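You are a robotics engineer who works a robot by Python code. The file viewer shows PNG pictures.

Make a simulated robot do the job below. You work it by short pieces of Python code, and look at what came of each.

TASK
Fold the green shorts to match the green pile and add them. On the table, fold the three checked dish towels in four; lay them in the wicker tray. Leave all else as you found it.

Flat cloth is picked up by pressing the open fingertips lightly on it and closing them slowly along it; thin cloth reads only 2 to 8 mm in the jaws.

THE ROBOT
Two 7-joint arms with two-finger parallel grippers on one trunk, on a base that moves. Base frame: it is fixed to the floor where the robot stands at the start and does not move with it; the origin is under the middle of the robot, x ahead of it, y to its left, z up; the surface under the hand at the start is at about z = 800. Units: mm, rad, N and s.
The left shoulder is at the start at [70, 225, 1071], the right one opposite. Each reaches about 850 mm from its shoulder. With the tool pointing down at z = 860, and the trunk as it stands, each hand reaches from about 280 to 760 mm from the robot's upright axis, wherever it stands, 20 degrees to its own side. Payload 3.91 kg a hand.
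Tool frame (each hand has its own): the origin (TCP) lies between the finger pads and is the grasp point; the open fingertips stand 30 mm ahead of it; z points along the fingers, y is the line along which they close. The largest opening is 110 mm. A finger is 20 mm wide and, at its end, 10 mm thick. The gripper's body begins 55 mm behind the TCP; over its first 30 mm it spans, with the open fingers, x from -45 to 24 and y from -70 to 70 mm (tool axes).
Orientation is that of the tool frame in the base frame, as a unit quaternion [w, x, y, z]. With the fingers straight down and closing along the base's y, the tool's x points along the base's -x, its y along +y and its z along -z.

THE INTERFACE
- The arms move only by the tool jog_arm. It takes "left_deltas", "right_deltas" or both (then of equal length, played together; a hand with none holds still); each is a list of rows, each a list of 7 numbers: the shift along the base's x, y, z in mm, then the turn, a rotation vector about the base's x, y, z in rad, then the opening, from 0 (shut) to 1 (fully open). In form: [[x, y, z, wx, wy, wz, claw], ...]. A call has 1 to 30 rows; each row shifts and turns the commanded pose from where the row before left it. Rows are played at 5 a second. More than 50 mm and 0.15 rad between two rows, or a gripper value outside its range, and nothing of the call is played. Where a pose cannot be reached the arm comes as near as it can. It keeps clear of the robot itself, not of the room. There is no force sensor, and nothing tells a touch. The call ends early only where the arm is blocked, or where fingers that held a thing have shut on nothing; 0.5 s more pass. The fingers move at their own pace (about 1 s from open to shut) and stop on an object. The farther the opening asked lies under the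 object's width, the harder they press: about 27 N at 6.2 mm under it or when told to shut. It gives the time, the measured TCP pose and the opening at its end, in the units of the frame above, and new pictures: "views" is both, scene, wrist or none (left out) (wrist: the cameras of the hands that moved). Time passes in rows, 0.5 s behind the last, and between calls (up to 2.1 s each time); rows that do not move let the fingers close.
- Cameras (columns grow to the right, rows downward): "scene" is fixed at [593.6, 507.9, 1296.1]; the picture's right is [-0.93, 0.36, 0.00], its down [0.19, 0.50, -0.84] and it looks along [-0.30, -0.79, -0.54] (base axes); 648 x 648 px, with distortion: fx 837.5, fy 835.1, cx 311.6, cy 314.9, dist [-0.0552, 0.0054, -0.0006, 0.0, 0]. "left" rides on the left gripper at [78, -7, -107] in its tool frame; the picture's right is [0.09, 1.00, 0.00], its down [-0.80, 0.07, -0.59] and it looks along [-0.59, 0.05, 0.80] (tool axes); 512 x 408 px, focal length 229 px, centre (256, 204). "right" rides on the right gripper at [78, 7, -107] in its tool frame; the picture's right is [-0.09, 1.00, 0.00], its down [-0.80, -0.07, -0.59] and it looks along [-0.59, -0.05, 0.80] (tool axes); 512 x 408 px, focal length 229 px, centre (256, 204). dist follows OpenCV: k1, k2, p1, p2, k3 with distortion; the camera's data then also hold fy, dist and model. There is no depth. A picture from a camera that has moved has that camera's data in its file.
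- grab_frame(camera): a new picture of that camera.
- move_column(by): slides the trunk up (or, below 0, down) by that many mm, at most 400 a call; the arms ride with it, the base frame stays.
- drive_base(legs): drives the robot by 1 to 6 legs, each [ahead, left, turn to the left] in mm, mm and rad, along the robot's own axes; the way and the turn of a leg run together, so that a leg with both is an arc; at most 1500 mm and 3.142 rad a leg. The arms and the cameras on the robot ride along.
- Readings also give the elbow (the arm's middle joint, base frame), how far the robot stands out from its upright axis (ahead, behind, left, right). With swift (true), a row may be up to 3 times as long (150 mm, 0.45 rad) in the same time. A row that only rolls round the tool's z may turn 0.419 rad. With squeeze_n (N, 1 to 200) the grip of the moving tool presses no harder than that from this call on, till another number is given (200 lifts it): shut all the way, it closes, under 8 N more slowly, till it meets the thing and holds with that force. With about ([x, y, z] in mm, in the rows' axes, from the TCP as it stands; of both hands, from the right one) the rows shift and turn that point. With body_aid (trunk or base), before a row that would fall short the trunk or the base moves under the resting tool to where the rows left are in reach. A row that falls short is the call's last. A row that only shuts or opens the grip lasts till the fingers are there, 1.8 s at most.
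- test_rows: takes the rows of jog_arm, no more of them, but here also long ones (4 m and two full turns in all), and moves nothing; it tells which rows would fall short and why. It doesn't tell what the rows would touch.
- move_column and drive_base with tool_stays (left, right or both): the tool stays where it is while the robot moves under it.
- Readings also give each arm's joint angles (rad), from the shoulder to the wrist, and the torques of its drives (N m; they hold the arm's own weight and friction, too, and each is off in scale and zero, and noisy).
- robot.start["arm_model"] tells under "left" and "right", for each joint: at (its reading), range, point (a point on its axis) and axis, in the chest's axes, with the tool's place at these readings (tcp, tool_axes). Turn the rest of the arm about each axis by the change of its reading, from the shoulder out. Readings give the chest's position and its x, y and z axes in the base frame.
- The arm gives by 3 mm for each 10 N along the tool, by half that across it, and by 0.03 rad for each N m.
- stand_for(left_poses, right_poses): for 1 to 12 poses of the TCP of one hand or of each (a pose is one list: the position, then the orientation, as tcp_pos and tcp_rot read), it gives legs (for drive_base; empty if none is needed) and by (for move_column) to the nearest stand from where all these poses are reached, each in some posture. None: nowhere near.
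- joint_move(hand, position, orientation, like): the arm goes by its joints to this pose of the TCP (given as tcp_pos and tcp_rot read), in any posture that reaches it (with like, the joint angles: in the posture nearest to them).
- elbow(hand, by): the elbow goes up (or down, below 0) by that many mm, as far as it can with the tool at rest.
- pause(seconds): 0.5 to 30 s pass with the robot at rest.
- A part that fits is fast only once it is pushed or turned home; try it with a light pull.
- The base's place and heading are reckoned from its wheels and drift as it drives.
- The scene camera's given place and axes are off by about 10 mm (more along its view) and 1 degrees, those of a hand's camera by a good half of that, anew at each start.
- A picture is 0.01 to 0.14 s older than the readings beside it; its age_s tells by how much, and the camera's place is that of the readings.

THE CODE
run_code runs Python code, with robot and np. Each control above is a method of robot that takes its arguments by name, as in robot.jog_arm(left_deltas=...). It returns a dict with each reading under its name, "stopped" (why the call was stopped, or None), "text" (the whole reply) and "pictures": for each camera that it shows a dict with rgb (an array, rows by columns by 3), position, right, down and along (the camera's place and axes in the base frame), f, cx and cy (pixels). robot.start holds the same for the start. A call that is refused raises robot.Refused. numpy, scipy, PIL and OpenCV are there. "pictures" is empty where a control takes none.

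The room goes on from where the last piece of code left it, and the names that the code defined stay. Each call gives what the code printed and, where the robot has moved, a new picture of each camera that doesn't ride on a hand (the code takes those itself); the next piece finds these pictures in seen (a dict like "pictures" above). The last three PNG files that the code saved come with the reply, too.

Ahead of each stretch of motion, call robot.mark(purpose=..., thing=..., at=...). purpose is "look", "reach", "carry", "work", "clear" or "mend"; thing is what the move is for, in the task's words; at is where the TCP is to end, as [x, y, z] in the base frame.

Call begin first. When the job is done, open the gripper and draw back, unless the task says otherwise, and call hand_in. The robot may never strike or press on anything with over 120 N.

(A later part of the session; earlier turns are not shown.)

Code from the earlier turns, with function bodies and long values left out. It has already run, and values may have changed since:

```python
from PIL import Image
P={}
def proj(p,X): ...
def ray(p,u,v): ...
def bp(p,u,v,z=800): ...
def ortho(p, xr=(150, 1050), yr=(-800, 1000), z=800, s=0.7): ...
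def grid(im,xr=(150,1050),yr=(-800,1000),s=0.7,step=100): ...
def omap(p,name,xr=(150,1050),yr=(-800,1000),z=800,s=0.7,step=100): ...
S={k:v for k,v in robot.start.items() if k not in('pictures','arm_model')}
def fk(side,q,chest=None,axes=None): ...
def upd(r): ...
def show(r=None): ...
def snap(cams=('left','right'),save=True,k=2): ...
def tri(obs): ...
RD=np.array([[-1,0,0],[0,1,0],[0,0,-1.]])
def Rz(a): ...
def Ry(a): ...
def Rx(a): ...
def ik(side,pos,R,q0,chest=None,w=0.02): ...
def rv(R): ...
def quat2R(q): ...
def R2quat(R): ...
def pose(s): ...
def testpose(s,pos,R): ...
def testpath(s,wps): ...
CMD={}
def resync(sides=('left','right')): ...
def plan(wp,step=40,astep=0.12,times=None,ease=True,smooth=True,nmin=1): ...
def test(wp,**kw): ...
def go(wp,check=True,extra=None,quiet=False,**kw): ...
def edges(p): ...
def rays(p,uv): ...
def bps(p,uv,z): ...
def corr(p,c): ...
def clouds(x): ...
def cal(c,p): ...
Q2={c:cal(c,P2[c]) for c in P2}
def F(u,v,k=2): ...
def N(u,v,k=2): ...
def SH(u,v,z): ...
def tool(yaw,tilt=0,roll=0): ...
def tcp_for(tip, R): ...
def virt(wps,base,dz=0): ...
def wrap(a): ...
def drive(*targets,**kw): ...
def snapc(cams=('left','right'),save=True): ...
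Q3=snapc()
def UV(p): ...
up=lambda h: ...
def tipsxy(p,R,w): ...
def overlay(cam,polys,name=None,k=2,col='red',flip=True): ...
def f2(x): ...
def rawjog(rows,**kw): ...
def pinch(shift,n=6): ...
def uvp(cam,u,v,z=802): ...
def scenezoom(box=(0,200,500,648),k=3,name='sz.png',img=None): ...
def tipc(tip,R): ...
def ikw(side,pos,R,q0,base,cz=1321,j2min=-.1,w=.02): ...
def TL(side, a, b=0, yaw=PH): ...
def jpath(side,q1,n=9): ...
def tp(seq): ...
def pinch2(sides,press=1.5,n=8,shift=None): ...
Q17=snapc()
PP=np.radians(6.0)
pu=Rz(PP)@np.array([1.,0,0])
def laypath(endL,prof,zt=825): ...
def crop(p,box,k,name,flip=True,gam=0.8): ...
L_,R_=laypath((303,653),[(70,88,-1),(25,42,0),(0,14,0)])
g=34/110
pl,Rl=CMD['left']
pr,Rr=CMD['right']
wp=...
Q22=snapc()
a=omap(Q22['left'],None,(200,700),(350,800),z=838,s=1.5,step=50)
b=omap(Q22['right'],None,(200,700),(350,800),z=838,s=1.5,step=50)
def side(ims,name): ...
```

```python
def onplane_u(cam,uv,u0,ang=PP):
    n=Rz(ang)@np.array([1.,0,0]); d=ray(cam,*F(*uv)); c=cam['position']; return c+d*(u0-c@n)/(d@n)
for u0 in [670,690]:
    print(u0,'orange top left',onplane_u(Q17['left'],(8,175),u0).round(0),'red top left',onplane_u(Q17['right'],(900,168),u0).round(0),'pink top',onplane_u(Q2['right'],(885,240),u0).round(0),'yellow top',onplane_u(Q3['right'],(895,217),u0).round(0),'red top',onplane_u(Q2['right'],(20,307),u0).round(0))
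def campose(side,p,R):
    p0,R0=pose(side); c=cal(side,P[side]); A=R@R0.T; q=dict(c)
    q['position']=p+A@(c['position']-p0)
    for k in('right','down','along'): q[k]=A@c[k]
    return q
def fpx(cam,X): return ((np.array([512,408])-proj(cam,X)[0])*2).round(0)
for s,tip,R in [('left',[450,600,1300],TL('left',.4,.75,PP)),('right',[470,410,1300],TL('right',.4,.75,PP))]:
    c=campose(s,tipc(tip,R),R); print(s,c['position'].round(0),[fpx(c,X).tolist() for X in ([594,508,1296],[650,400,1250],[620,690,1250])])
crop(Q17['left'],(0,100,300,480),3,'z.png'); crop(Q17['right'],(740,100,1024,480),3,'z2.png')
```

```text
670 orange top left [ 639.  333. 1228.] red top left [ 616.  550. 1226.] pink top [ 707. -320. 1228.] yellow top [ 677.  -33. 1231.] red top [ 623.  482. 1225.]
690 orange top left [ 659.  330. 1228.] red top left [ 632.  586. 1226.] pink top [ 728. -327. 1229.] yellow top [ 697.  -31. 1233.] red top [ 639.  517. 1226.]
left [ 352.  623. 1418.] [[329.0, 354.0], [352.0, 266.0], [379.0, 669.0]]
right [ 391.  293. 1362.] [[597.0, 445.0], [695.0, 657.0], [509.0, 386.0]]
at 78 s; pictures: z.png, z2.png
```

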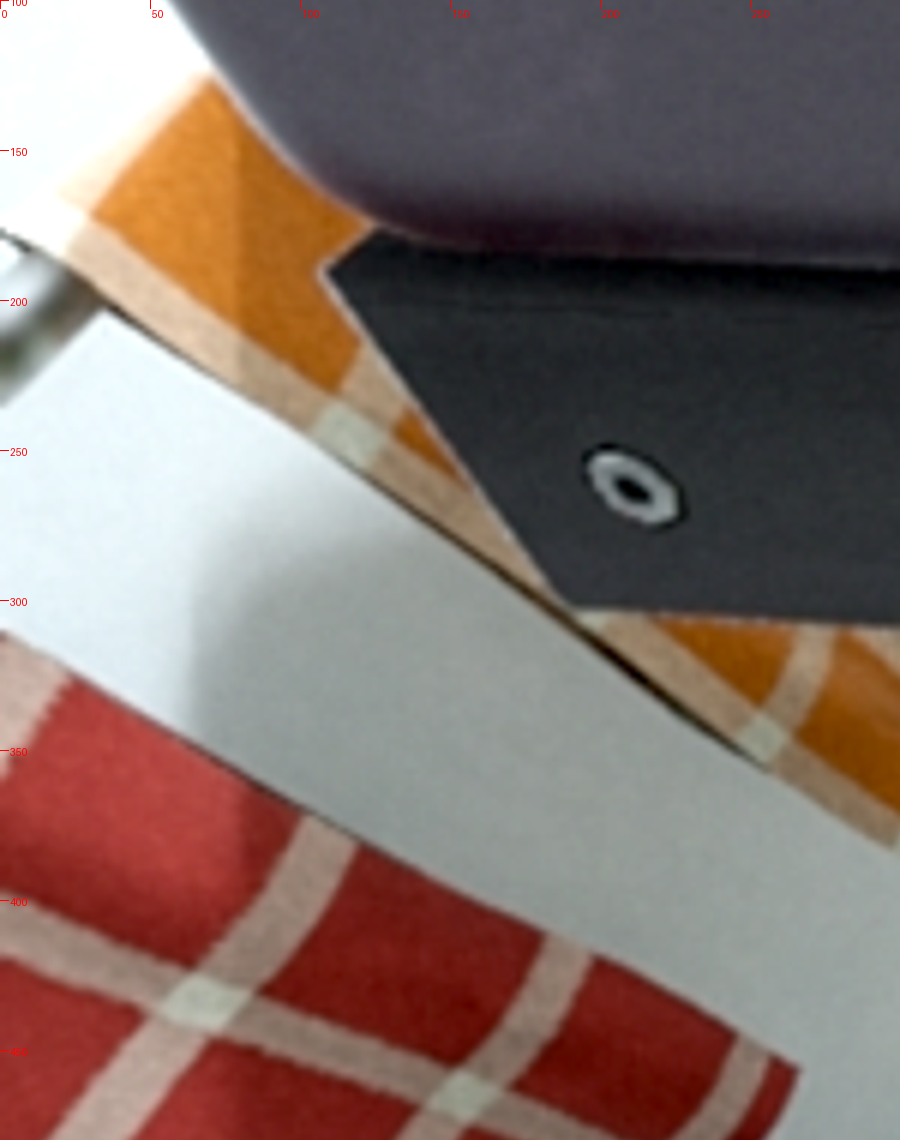

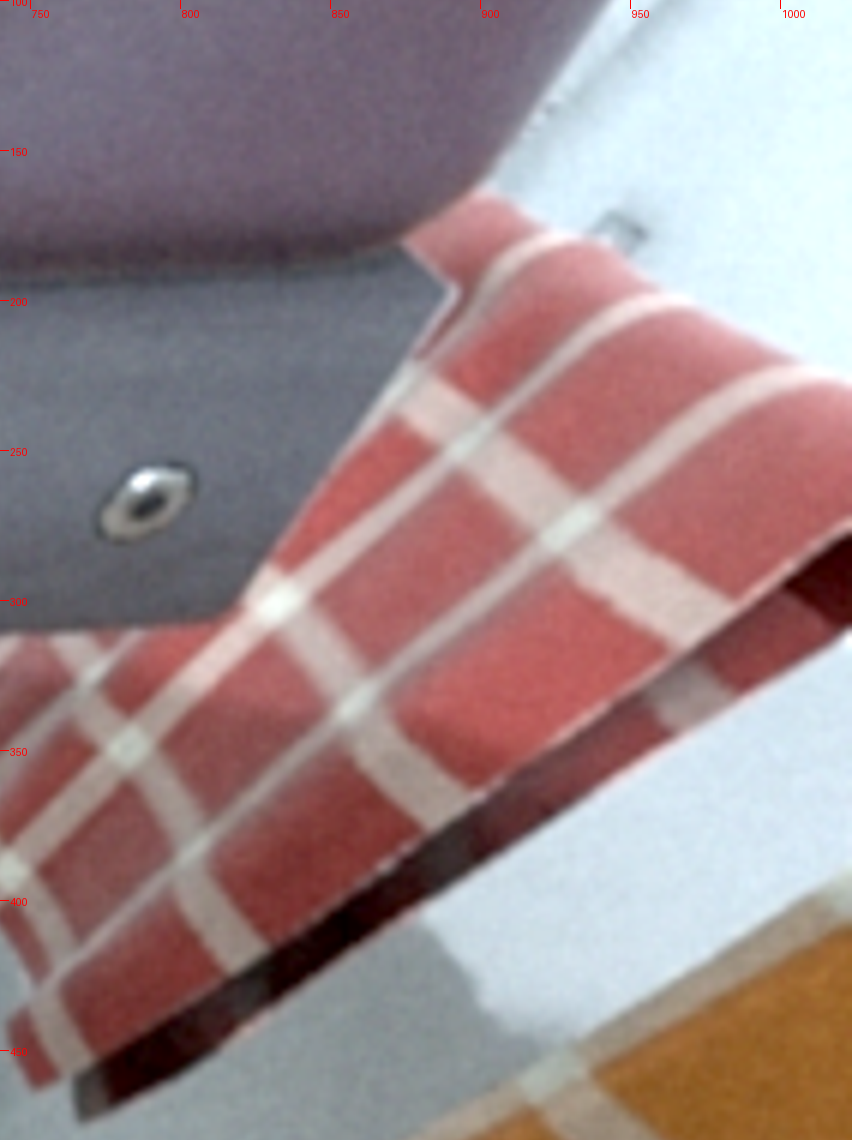

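```python
def railpt(y,du=0,z=1228,u0=682): 
    x=(u0+du-y*np.sin(PP))/np.cos(PP); return np.array([x,y,z])
def vz(wps,dz): return [(p-up(dz),R,g) for p,R,g in wps]
for dz in [0,60,110]:
  for b in [.55,.75]:
    RL=TL('left',.45,b,PP);RR=TL('right',.3,b,PP)
    l=tp([([420,580,1150],TL('left',.4,.6,PP)),(railpt(620,-130,1280),RL),(railpt(645,-10,1255),RL),(railpt(645,0,1210),RL),(railpt(645,-20,1290),RL),(railpt(560,-230,1230),RL)])
    r=tp([([440,390,1150],TL('right',.3,.6,PP)),(railpt(435,-130,1280),RR),(railpt(450,-10,1255),RR),(railpt(450,0,1210),RR),(railpt(450,-20,1290),RR),(railpt(365,-230,1230),RR)])
    print(dz,b,test({'left':vz(l,dz),'right':vz(r,dz)})[:350])
```

```text
0 0.55 26 rows: left hand would fall short: row 14, 15 (row 14: the arm is stretched; short by 28.0 mm and 0.0 rad; another posture of the arm reaches the last pose; with body_aid the robot looks for a place from which the rows are in reach)
0 0.75 26 rows: every row is in reach
60 0.55 26 rows: left hand would fall short: row 14, 15 (row 14: the arm is stretched; short by 20.0 mm and 0.0 rad; another posture of the arm reaches the last pose; with body_aid the robot looks for a place from which the rows are in reach)
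60 0.75 26 rows: every row is in reach
110 0.55 26 rows: left hand would fall short: row 14, 15, 16 (row 14: the arm is stretched; short by 17.0 mm and 0.0 rad; another posture of the arm reaches the last pose; with body_aid the robot looks for a place from which the rows are in reach)
110 0.75 26 rows: left hand would fall short: row 16 (row 16: the arm is stretched; short by 9.0 mm and 0.0 rad; another posture of the arm reaches the last pose; with body_aid the robot looks for a place from which the rows are in reach)
at 78 s; pictures: scene
```

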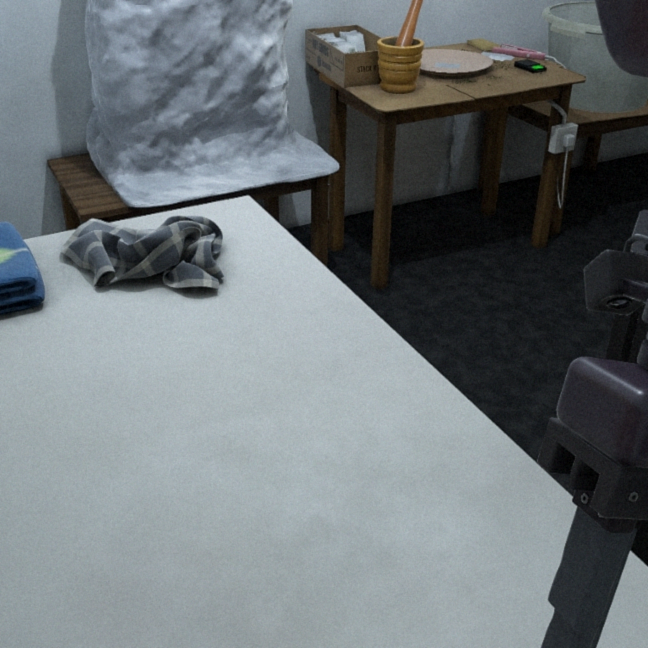

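```python
b=.75; RL=TL('left',.45,b,PP);RR=TL('right',.3,b,PP)
robot.mark(purpose='reach',thing='the red checked dish towel',at=tipc(railpt(645,0,1210),RL).tolist())
l=[(p,R,.45) for p,R,_ in tp([([420,580,1150],TL('left',.4,.6,PP)),(railpt(620,-140,1285),RL)])]
r=[(p,R,.45) for p,R,_ in tp([([430,385,1150],TL('right',.3,.6,PP)),(railpt(425,-140,1285),RR)])]
go({'left':l,'right':r}); print(S['left_elbow'],S['right_elbow']); Q23=snapc()
print([fpx(Q23[s],[594,508,1296]) for s in Q23])
```

```text
left 10 rows; at [ 461.5  607.6 1303.7] err [ 1.  -0.8 -1.1] rot [-0.001 -0.001 -0.005] w 48.2 q [1.981, 0.471, -1.707, 1.223, -1.004, -0.11, -0.077]
right 10 rows; at [ 481.4  415.6 1306.1] err [ 0.7 -0.8  0.1] rot [-0.002 -0.004  0.004] w 49.8 q [2.429, -0.009, -2.142, 1.435, -1.274, 0.127, 2.11]
[6.0, 482.0, 1429.0] [356.0, 55.0, 1541.0]
[array([317., 294.]), array([597., 413.])]
at 81 s; pictures: scene, left.png, right.png
```

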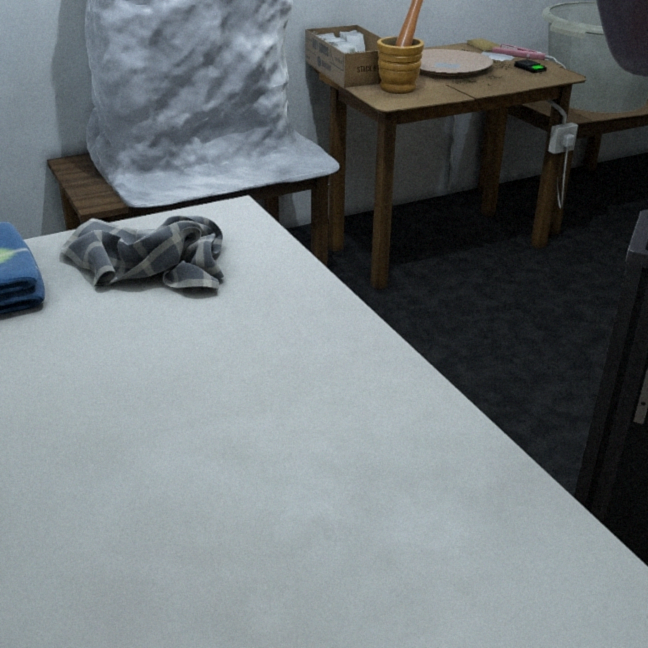

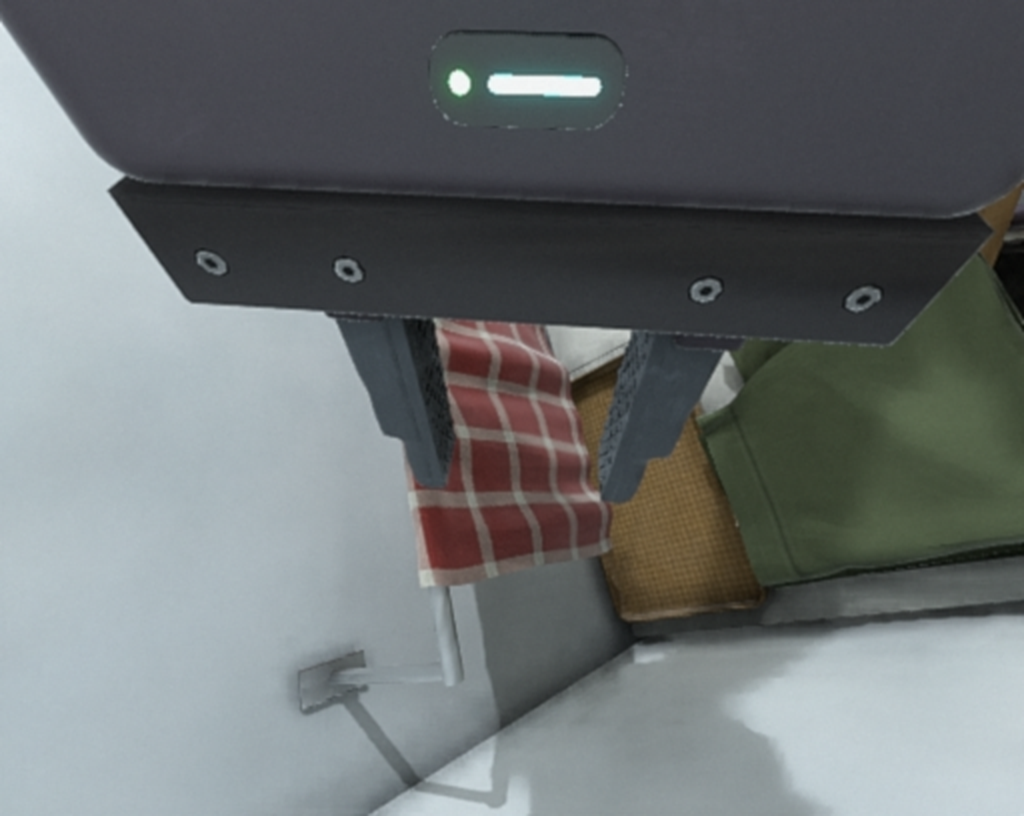

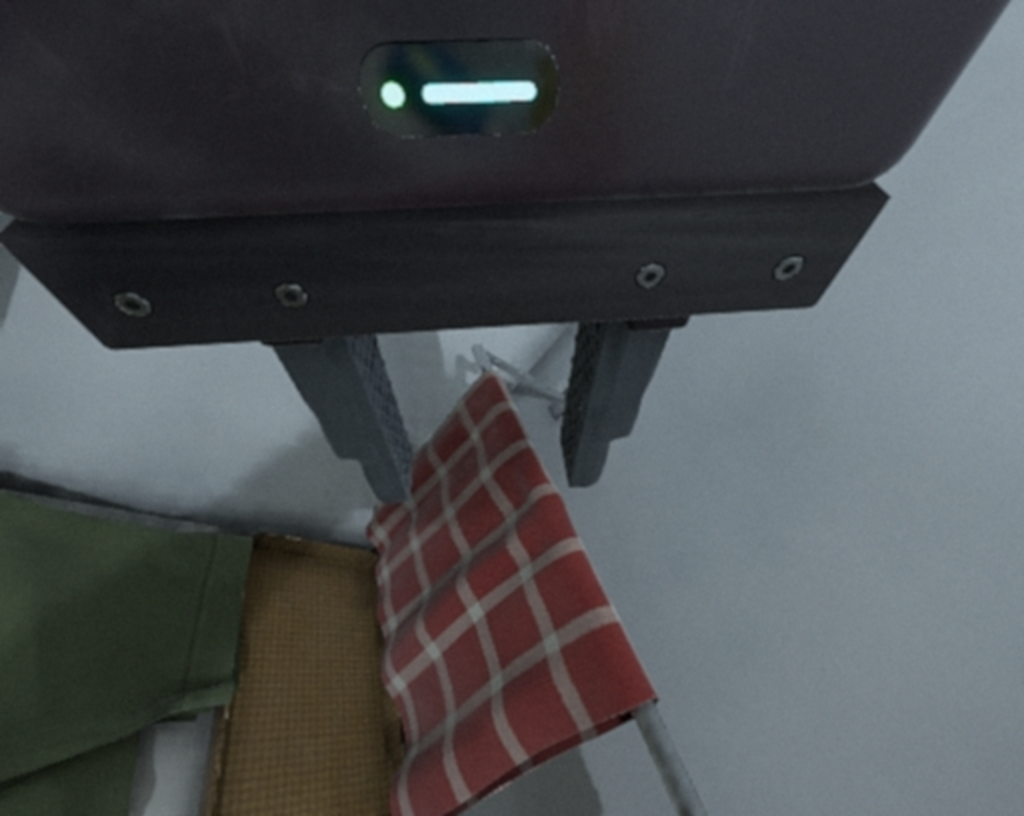

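```python
crop(P['left'],(380,460,660,720),4,'z.png'); crop(P['right'],(440,320,760,816),3,'z2.png')
L=Q23['left'];R_=Q23['right']
print('end',tri([(L,*F(453,683)),(R_,*F(478,349))]))
print('towel left top',tri([(L,*F(432,585)),(R_,*F(491,373))]))
print('cross',tri([(L,*F(471,497)),(R_,*F(476,432))]))
print('bottom left',tri([(L,*F(611,551)),(R_,*F(376,508))]))
def plane_of(cam,a,b):
    n=np.cross(ray(cam,*F(*a)),ray(cam,*F(*b))); n/=np.linalg.norm(n); return n,n@cam['position']
n1,d1=plane_of(L,(440,592),(453,675)); n2,d2=plane_of(R_,(646,715),(692,812))
for y in [350,400,550,700,750]:
    print(y,np.linalg.solve(np.array([n1,n2,[0,1,0]]),[d1,d2,y]))
```

```text
end (array([ 608.275,  720.271, 1217.863]), [array([ 0.2, -0. ]), array([ 0.1, -0. ])])
towel left top (array([ 609.63 ,  666.592, 1223.993]), [array([-0.8,  0.1]), array([-0.5,  0.1])])
cross (array([ 608.666,  617.817, 1187.778]), [array([ 0.3, -0. ]), array([ 0.2, -0.1])])
bottom left (array([ 612.219,  675.623, 1014.983]), [array([ 0.2, -0. ]), array([ 0.2, -0. ])])
350 [ 629.965  350.    1231.003]
400 [ 629.997  400.    1226.705]
550 [ 630.09   550.    1213.811]
700 [ 630.184  700.    1200.917]
750 [ 630.215  750.    1196.619]
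at 81 s; pictures: z.png, z2.png
```

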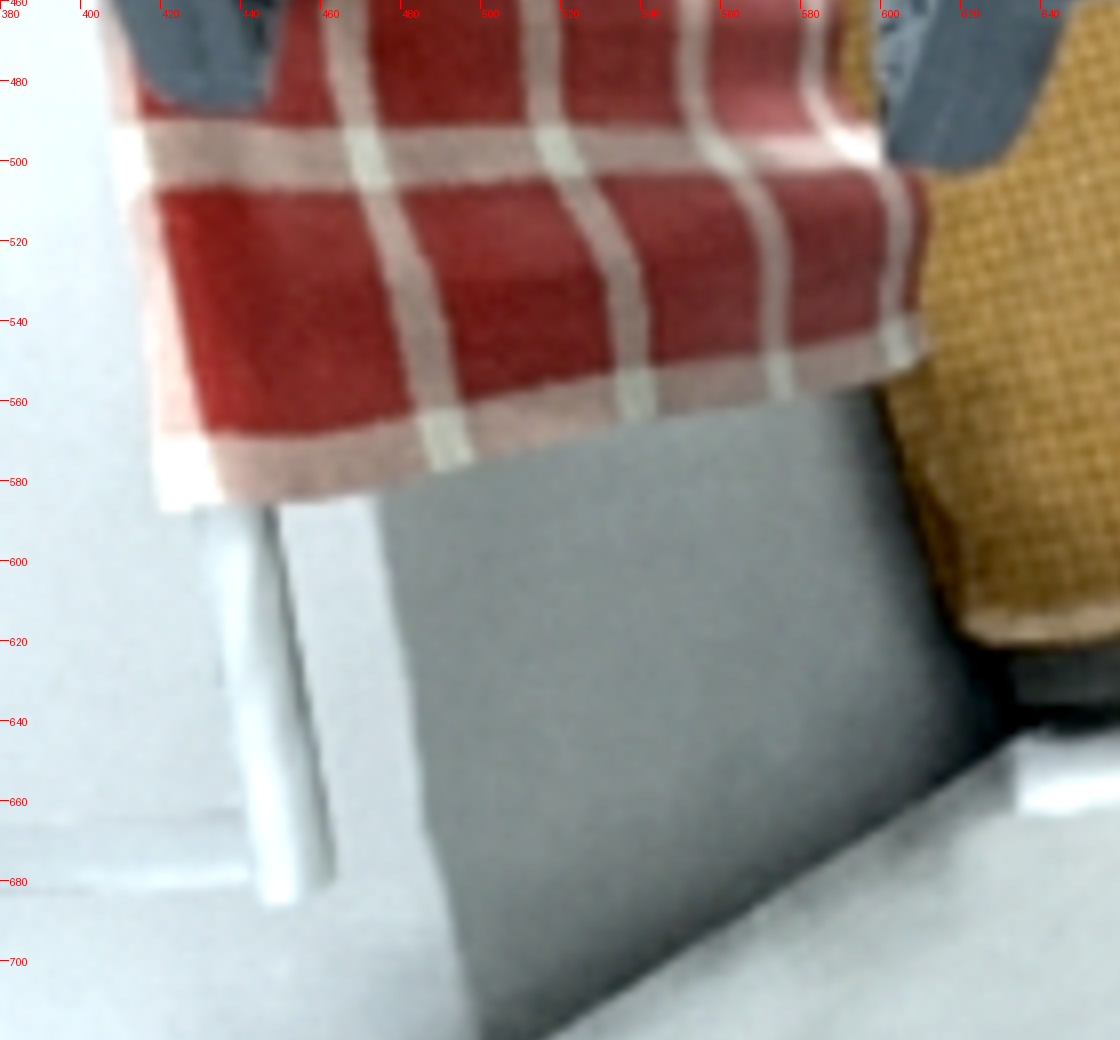

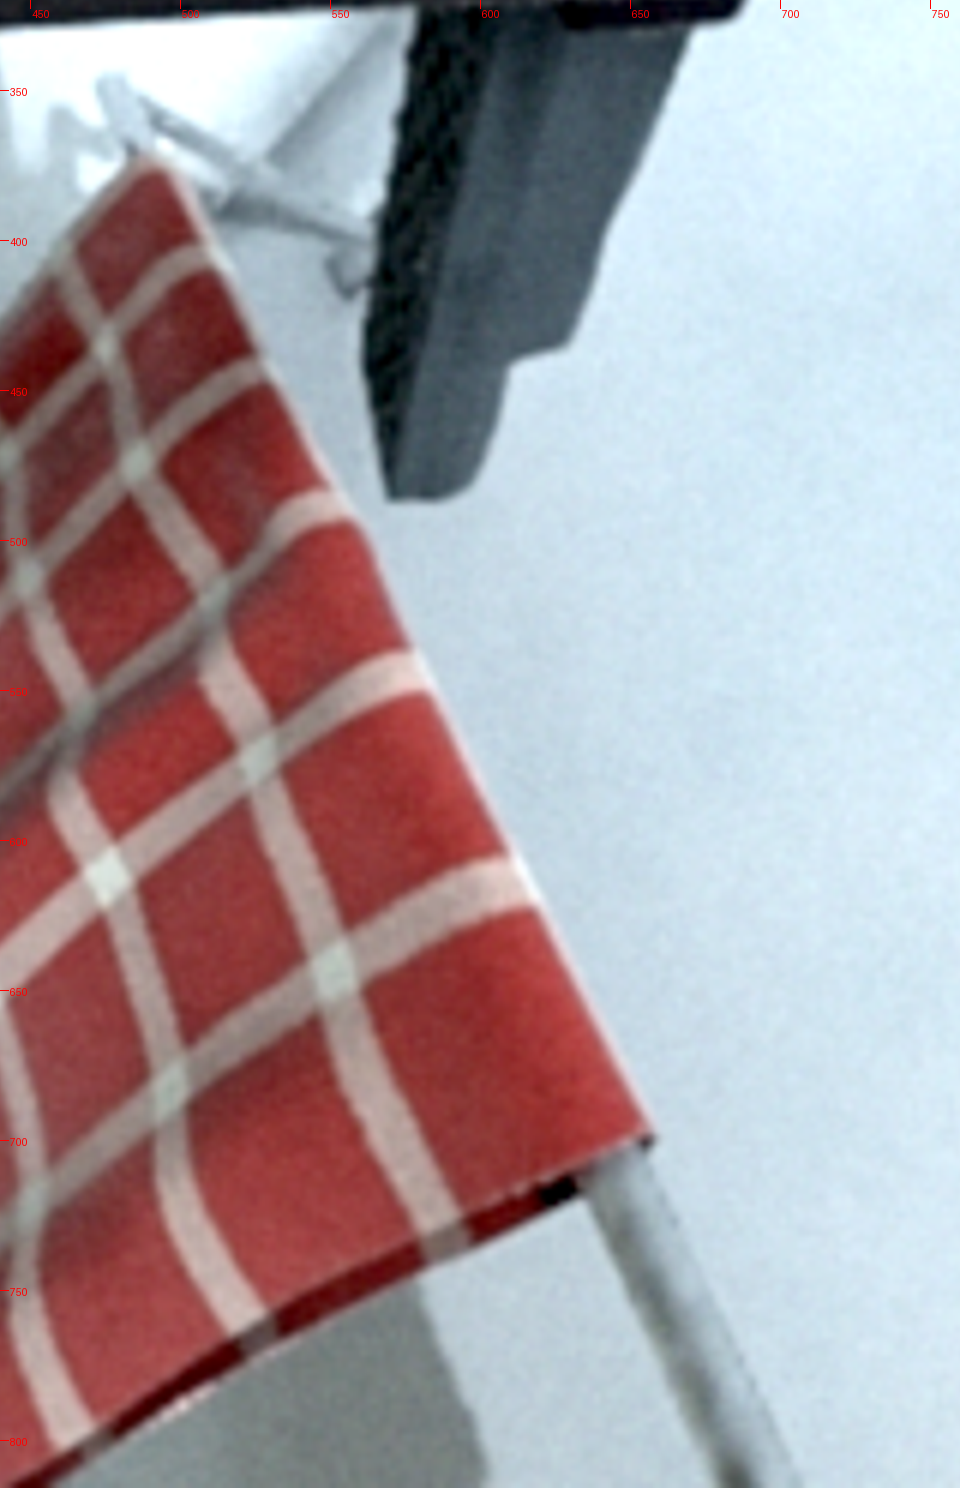

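```python
for uv in [(646,712),(692,812)]: print(bp(R_,*F(*uv),z=1218))
print('left cam',bp(L,*F(441,592),z=1218),bp(L,*F(453,680),z=1218))
print('towel right top',bp(R_,*F(652,700),z=1226))
A_=np.array([608.3,720.3,1218]);B_=bp(R_,*F(692,812),z=1218); print(np.degrees(np.arctan2(B_[0]-A_[0],A_[1]-B_[1])))
print('dia',np.linalg.norm(B_-R_['position'])*np.arccos(ray(R_,*F(680,815))@ray(R_,*F(704,806))))
print('Q17 rail',bp(Q17['left'],*F(15,208),z=1218))
```

```text
[ 647.471  389.059 1218.   ]
[ 651.779  350.634 1218.   ]
left cam [ 610.904  671.727 1218.   ] [ 607.492  718.583 1218.   ]
towel right top [ 643.723  390.615 1226.   ]
6.708131377242272
dia 10.949339610468403
Q17 rail [ 641.2    345.368 1218.   ]
at 81 s; pictures: none, as the robot has not moved
```

```python
PR=np.radians(6.4); ru=Rz(PR)@np.array([1.,0,0]); rvv=Rz(PR)@np.array([0,1.,0]); RAIL0=np.array([608.3,720.3,1218])
def rail(y): return RAIL0+rvv*(y-RAIL0[1])/rvv[1]
def TL2(side,a,b,yaw): return Rz(yaw)@Ry(-b)@Rx(a)@Rz(-np.pi/2 if side=='left' else np.pi/2)@RD
b=.8; RL=TL2('left',.3,b,PR); RR=TL2('right',.12,b,PR); app=Rz(PR)@np.array([np.sin(b),0,-np.cos(b)])
g=34/110
def tg(seq,g): return [(tipc(t,R),R,g) for t,R in seq]
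full={'left':tg([(rail(640)-30*app,RL),(rail(640)+14*app,RL),(rail(640)-60*app,RL)],g),'right':tg([(rail(418)-30*app,RR),(rail(418)+14*app,RR),(rail(418)-60*app,RR)],g)}
print(test(full))
go({s:w[:1] for s,w in full.items()},step=30); print(S['left_elbow'],S['right_elbow']); Q24=snapc()
```

```text
8 rows: left hand would fall short: row 5 (row 5: joint 3 at its end (1 is at the shoulder); short by 21.0 mm and 0.0 rad; another posture of the arm reaches the last pose; with body_aid the robot looks for a place from which the rows are in reach)
left 6 rows; at [ 582.5  626.5 1259.1] err [6.  0.  0.2] rot [ 0.001  0.004 -0.004] w 35.2 q [1.798, -0.209, -2.206, 0.161, -0.745, 0.454, 0.265]
right 6 rows; at [ 601.1  408.2 1259.8] err [ 1.1 -1.5  0.1] rot [ 0.003 -0.004 -0.002] w 32.8 q [2.264, 0.033, -2.323, 1.229, -1.173, 0.066, 1.724]
[166.0, 363.0, 1375.0] [392.0, 70.0, 1502.0]
at 84 s; pictures: scene, left.png, right.png
```

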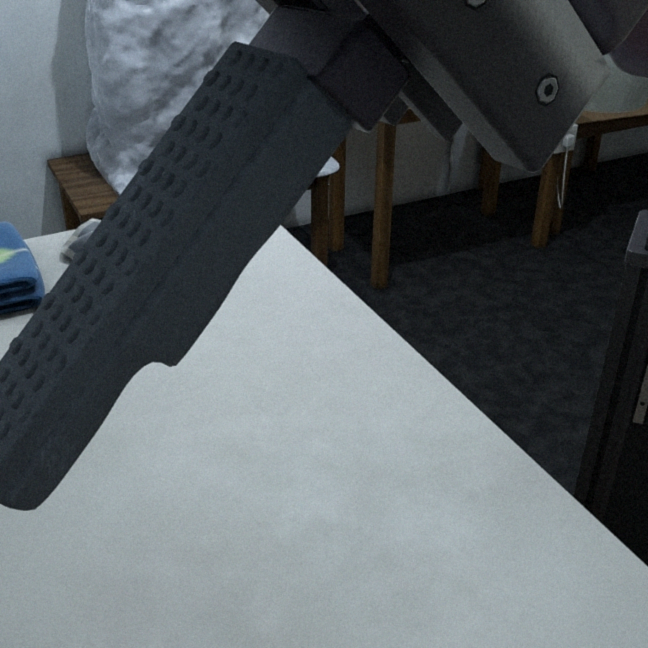

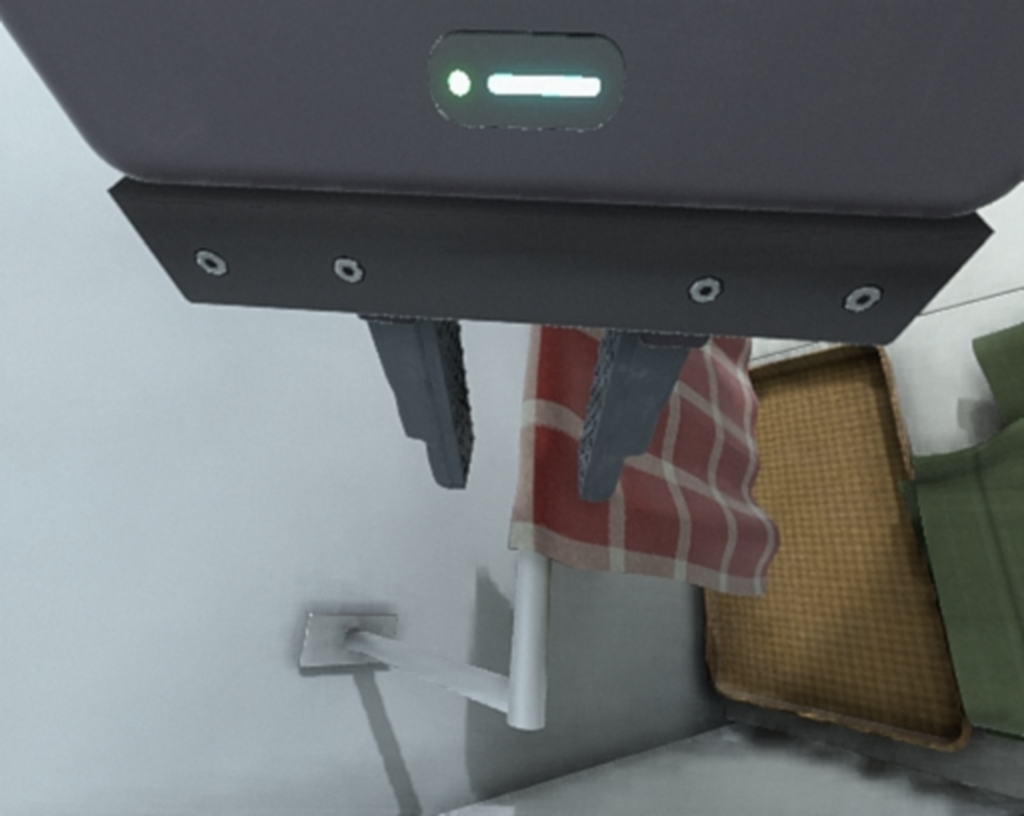

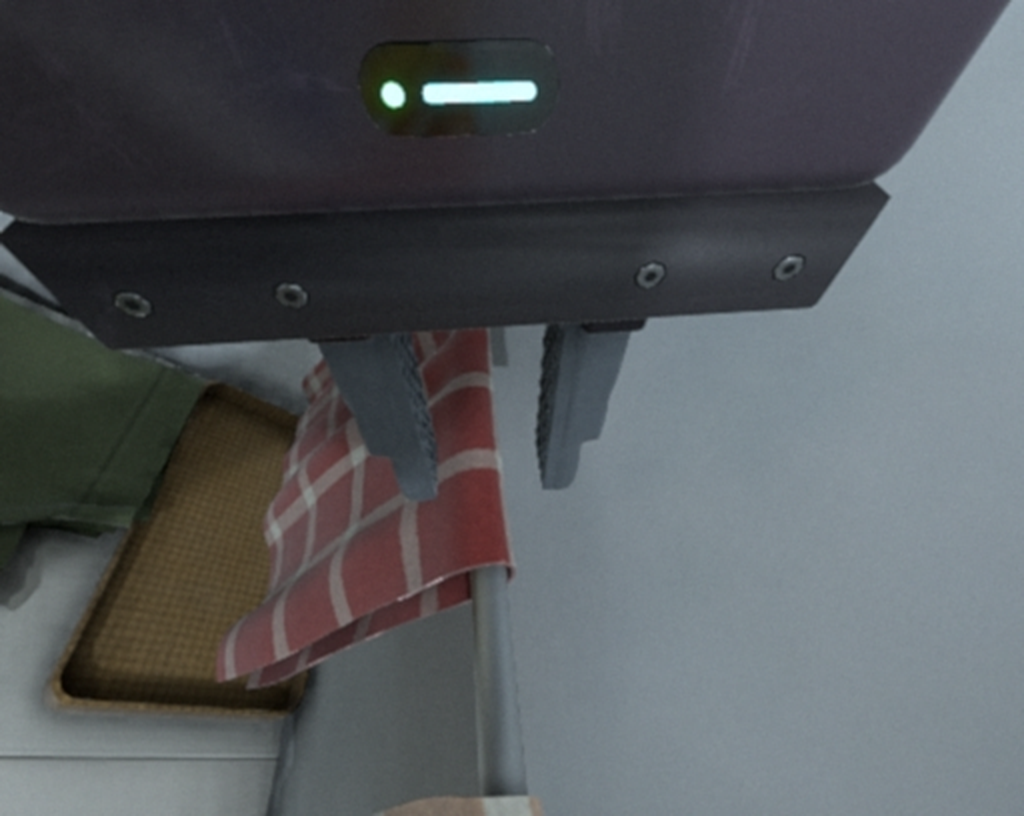

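```python
L2=Q24['left'];R2=Q24['right']
crop(P['left'],(440,480,640,740),4,'z.png'); crop(P['right'],(400,430,600,816),3,'z2.png')
print('end',tri([(L,*F(453,683)),(R_,*F(478,349)),(L2,*F(526,724))]))
print('cross2',tri([(R_,*F(551,643)),(R2,*F(407,505)),]))
print('towel right top',tri([(R_,*F(652,700)),(R2,*F(495,565))]))
for s,cam,pts in [('left',L2,[(531.5,562),(527,700)]),('right',R2,[(490,575),(501.5,790)])]:
    p,R=pose(s)
    for uv in pts:
        X=bp(cam,*F(*uv),z=1218); print(s,X.round(1),'vs line',(X-rail(X[1])).round(1),'tool',(R.T@(X-p)).round(1),'depth',(X-cam['position'])@cam['along'])
```

```text
end (array([ 607.208,  719.654, 1217.645]), [array([-0.5,  0.5]), array([ 0.5, -0. ]), array([2.6, 0.1])])
cross2 (array([ 631.   ,  435.68 , 1183.407]), [array([ 0.9, -2.9]), array([-2.2,  3. ])])
towel right top (array([ 637.501,  388.365, 1229.584]), [array([ 0.1, -0.1]), array([-0.1,  0.2])])
left [ 612.8  669.5 1218. ] vs line [-1.2  0.   0. ] tool [21.8 -5.1 62.9] depth 166.66863333571158
left [ 605.6  712.1 1218. ] vs line [-3.6  0.   0. ] tool [63.5 -7.  73.9] depth 150.55637288277362
right [ 646.1  392.5 1218. ] vs line [1.1 0.  0. ] tool [27.7  0.3 57. ] depth 158.44917077456782
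right [ 651.4  335.2 1218. ] vs line [-0.1  0.   0. ] tool [84.7  0.9 49.3] depth 118.38220551699848
at 84 s; pictures: z.png, z2.png
```

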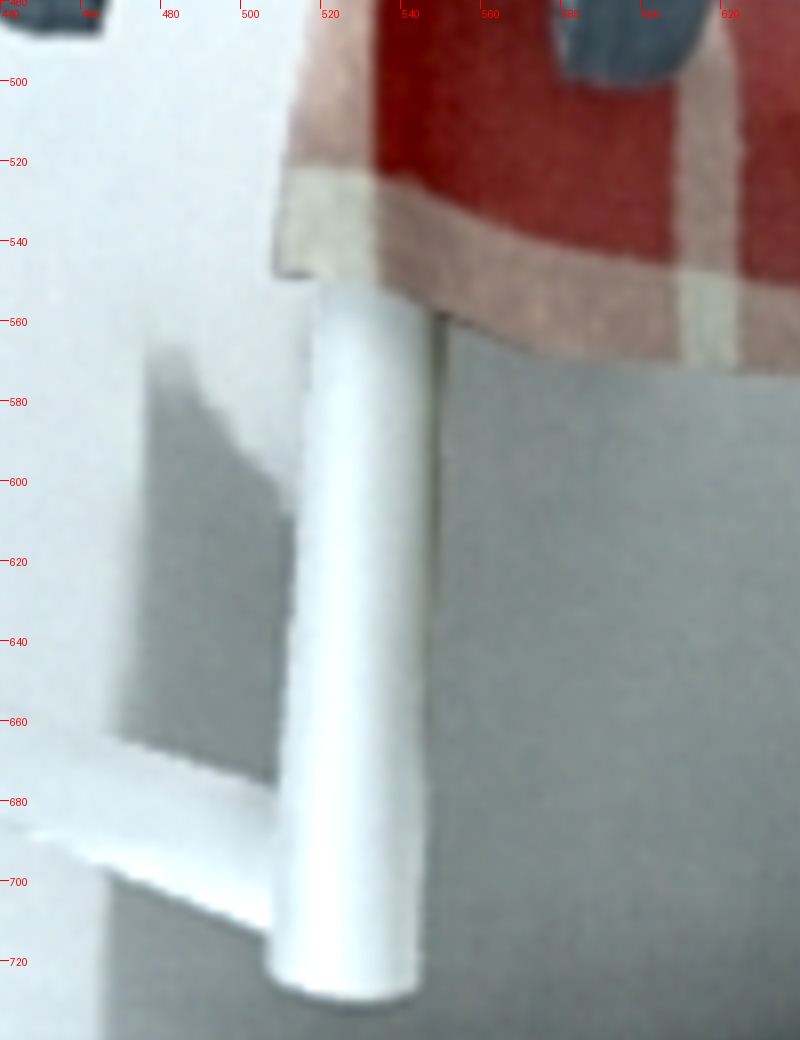

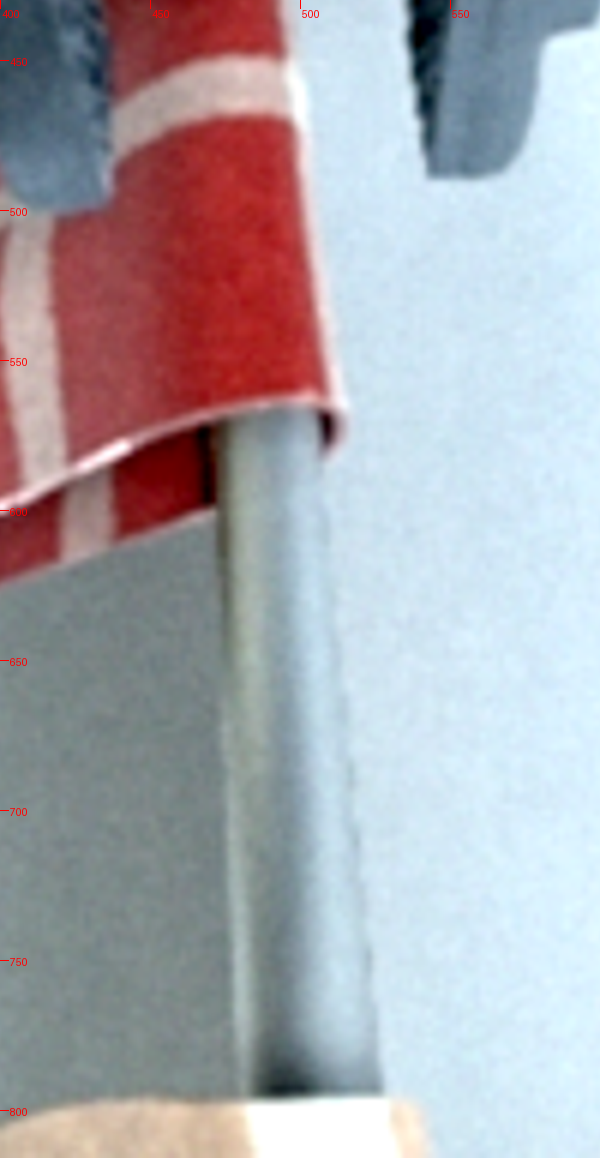

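```python
def appv(b): return Rz(PR)@np.array([np.sin(b),0,-np.cos(b)])
RL=TL2('left',.5,1.02,PR); aL=appv(1.02); RR=TL2('right',.12,.85,PR); aR=appv(.85)
cL=rail(641)+[-1.5,0,0]; cR=rail(417)+[.5,0,0]
wp={'left':tg([(cL-24*aL,RL),(cL+14*aL,RL)],g),'right':tg([(cR-18*aR,RR),(cR+15*aR,RR)],g)}
print(test(wp,step=15))
go(wp,step=15); Q25=snapc()
```

```text
7 rows: every row is in reach
left 7 rows; at [ 607.4  624.6 1224.1] err [ 0.5 -0.9 -0.4] rot [-0.001  0.004 -0.003] w 35.2 q [1.693, -0.028, -1.784, 0.541, -0.592, -0.271, 0.155]
right 7 rows; at [ 633.2  411.4 1228.2] err [ 1.  -0.8  0.4] rot [-0.001  0.003  0.   ] w 32.8 q [2.101, 0.108, -2.206, 1.145, -1.206, -0.145, 1.606]
at 88 s; pictures: scene, left.png, right.png
```

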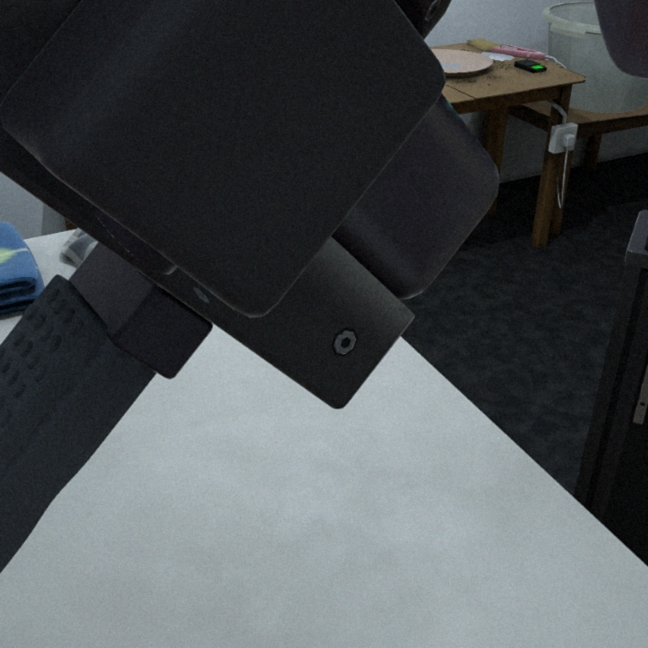

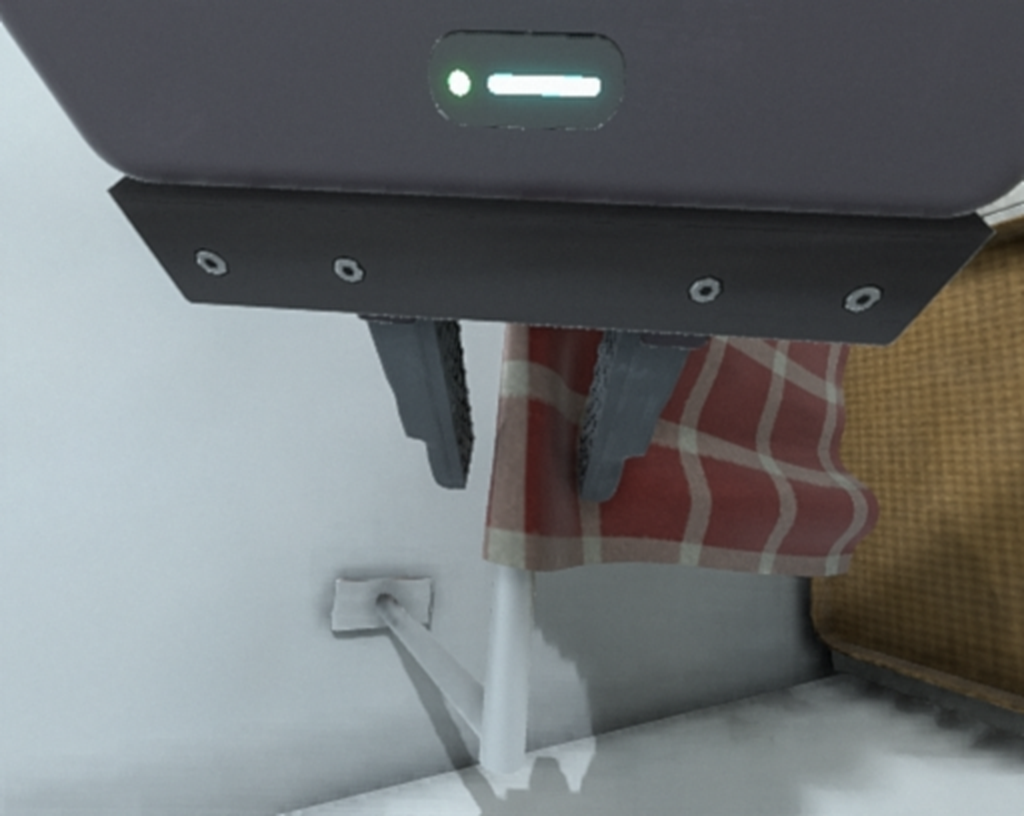

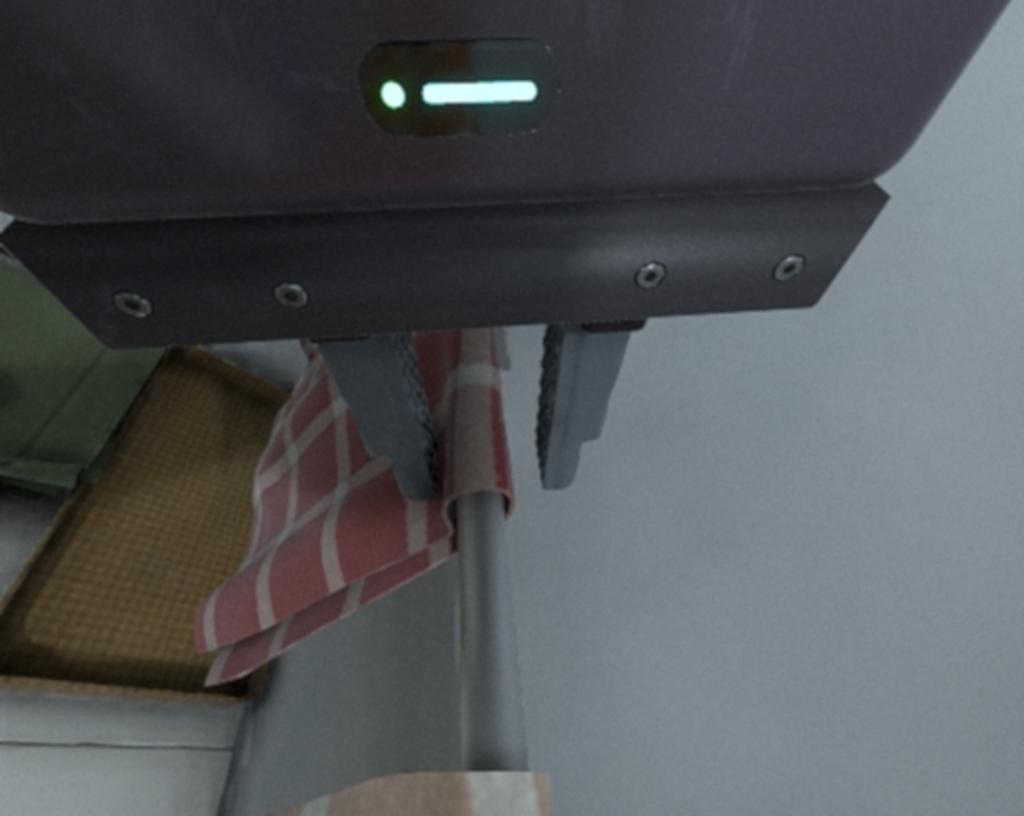

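```python
cl=Rz(PR)@np.array([np.cos(1.02),0,np.sin(1.02)])
rawjog({'left':[list(2*cl)+[0,0,0,0]]+[[0]*7]*4,'right':[[0]*7]*5},squeeze_n=10)
rows={'left':[list(-4*aL)+[0,0,0,0]]*7,'right':[list(-4*aR)+[0,0,0,0]]*7}
robot.mark(purpose='carry',thing='the red checked dish towel',at=[400,100,860])
rawjog(rows); Q26=snapc()
```

```text
left at [ 608.   625.1 1225.7] err [ 0.1 -0.6 -0.5] w 18.0 stopped None
right at [ 632.4  411.3 1226.4] err [ 0.2 -0.9 -1.4] w 16.5 stopped None
left at [ 583.7  620.6 1244.4] err [-0.5 -2.4  3.6] w 2.5 stopped None
right at [ 611.6  408.3 1248.3] err [ 0.3 -1.5  2.1] w 11.0 stopped None
at 94 s; pictures: scene, left.png, right.png
```

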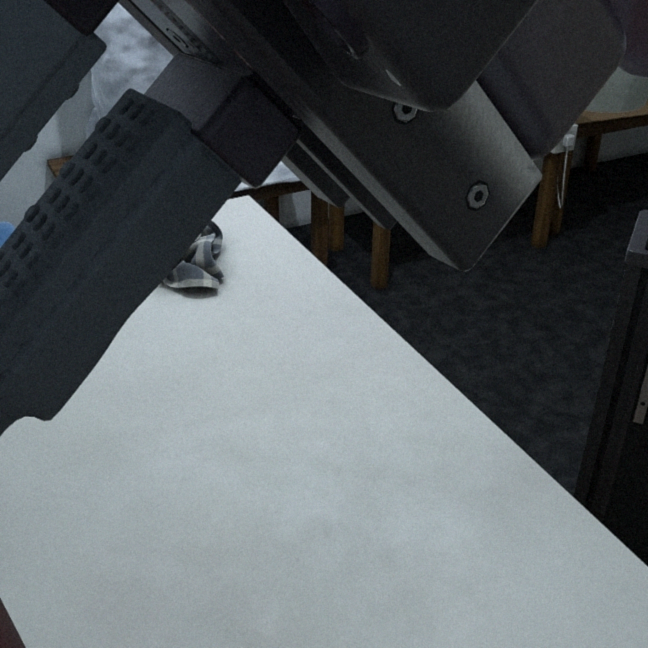

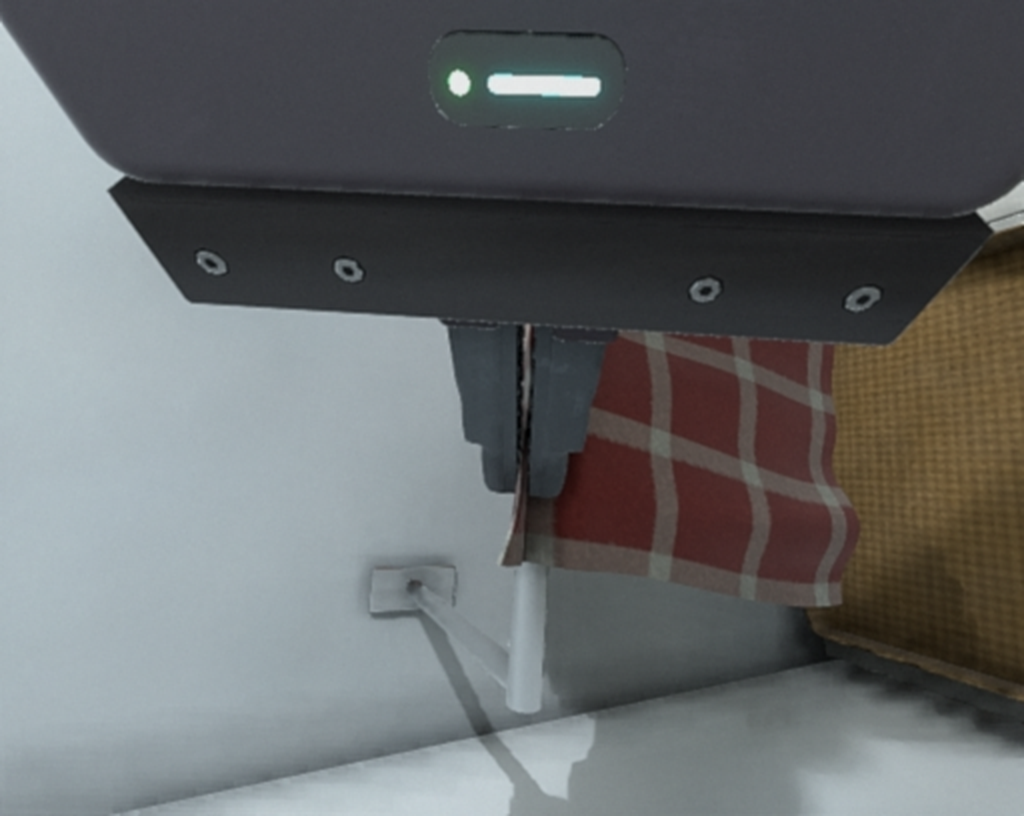

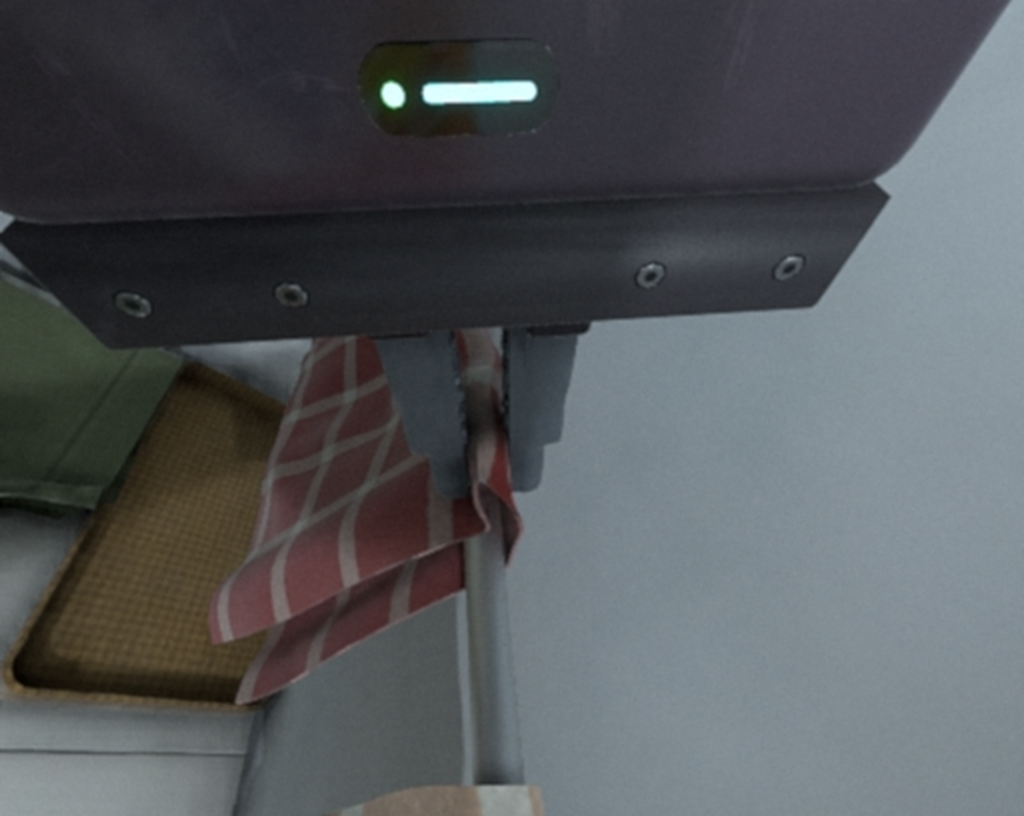

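```python
rawjog({'left':[list(-1.5*aL)+[0,0,0,0]]*2+[[0]*7],'right':[list(-3*aR)+[0,0,0,0]]*2+[[0]*7]},squeeze_n=200); Q27=snapc(('right',))
```

```text
left at [ 582.1  620.7 1244.8] err [ 0.5 -2.   2.4] w 2.5 stopped None
right at [ 608.   408.6 1251.9] err [ 1.2 -0.7  1.7] w 9.5 stopped None
at 96 s; pictures: scene, right.png
```

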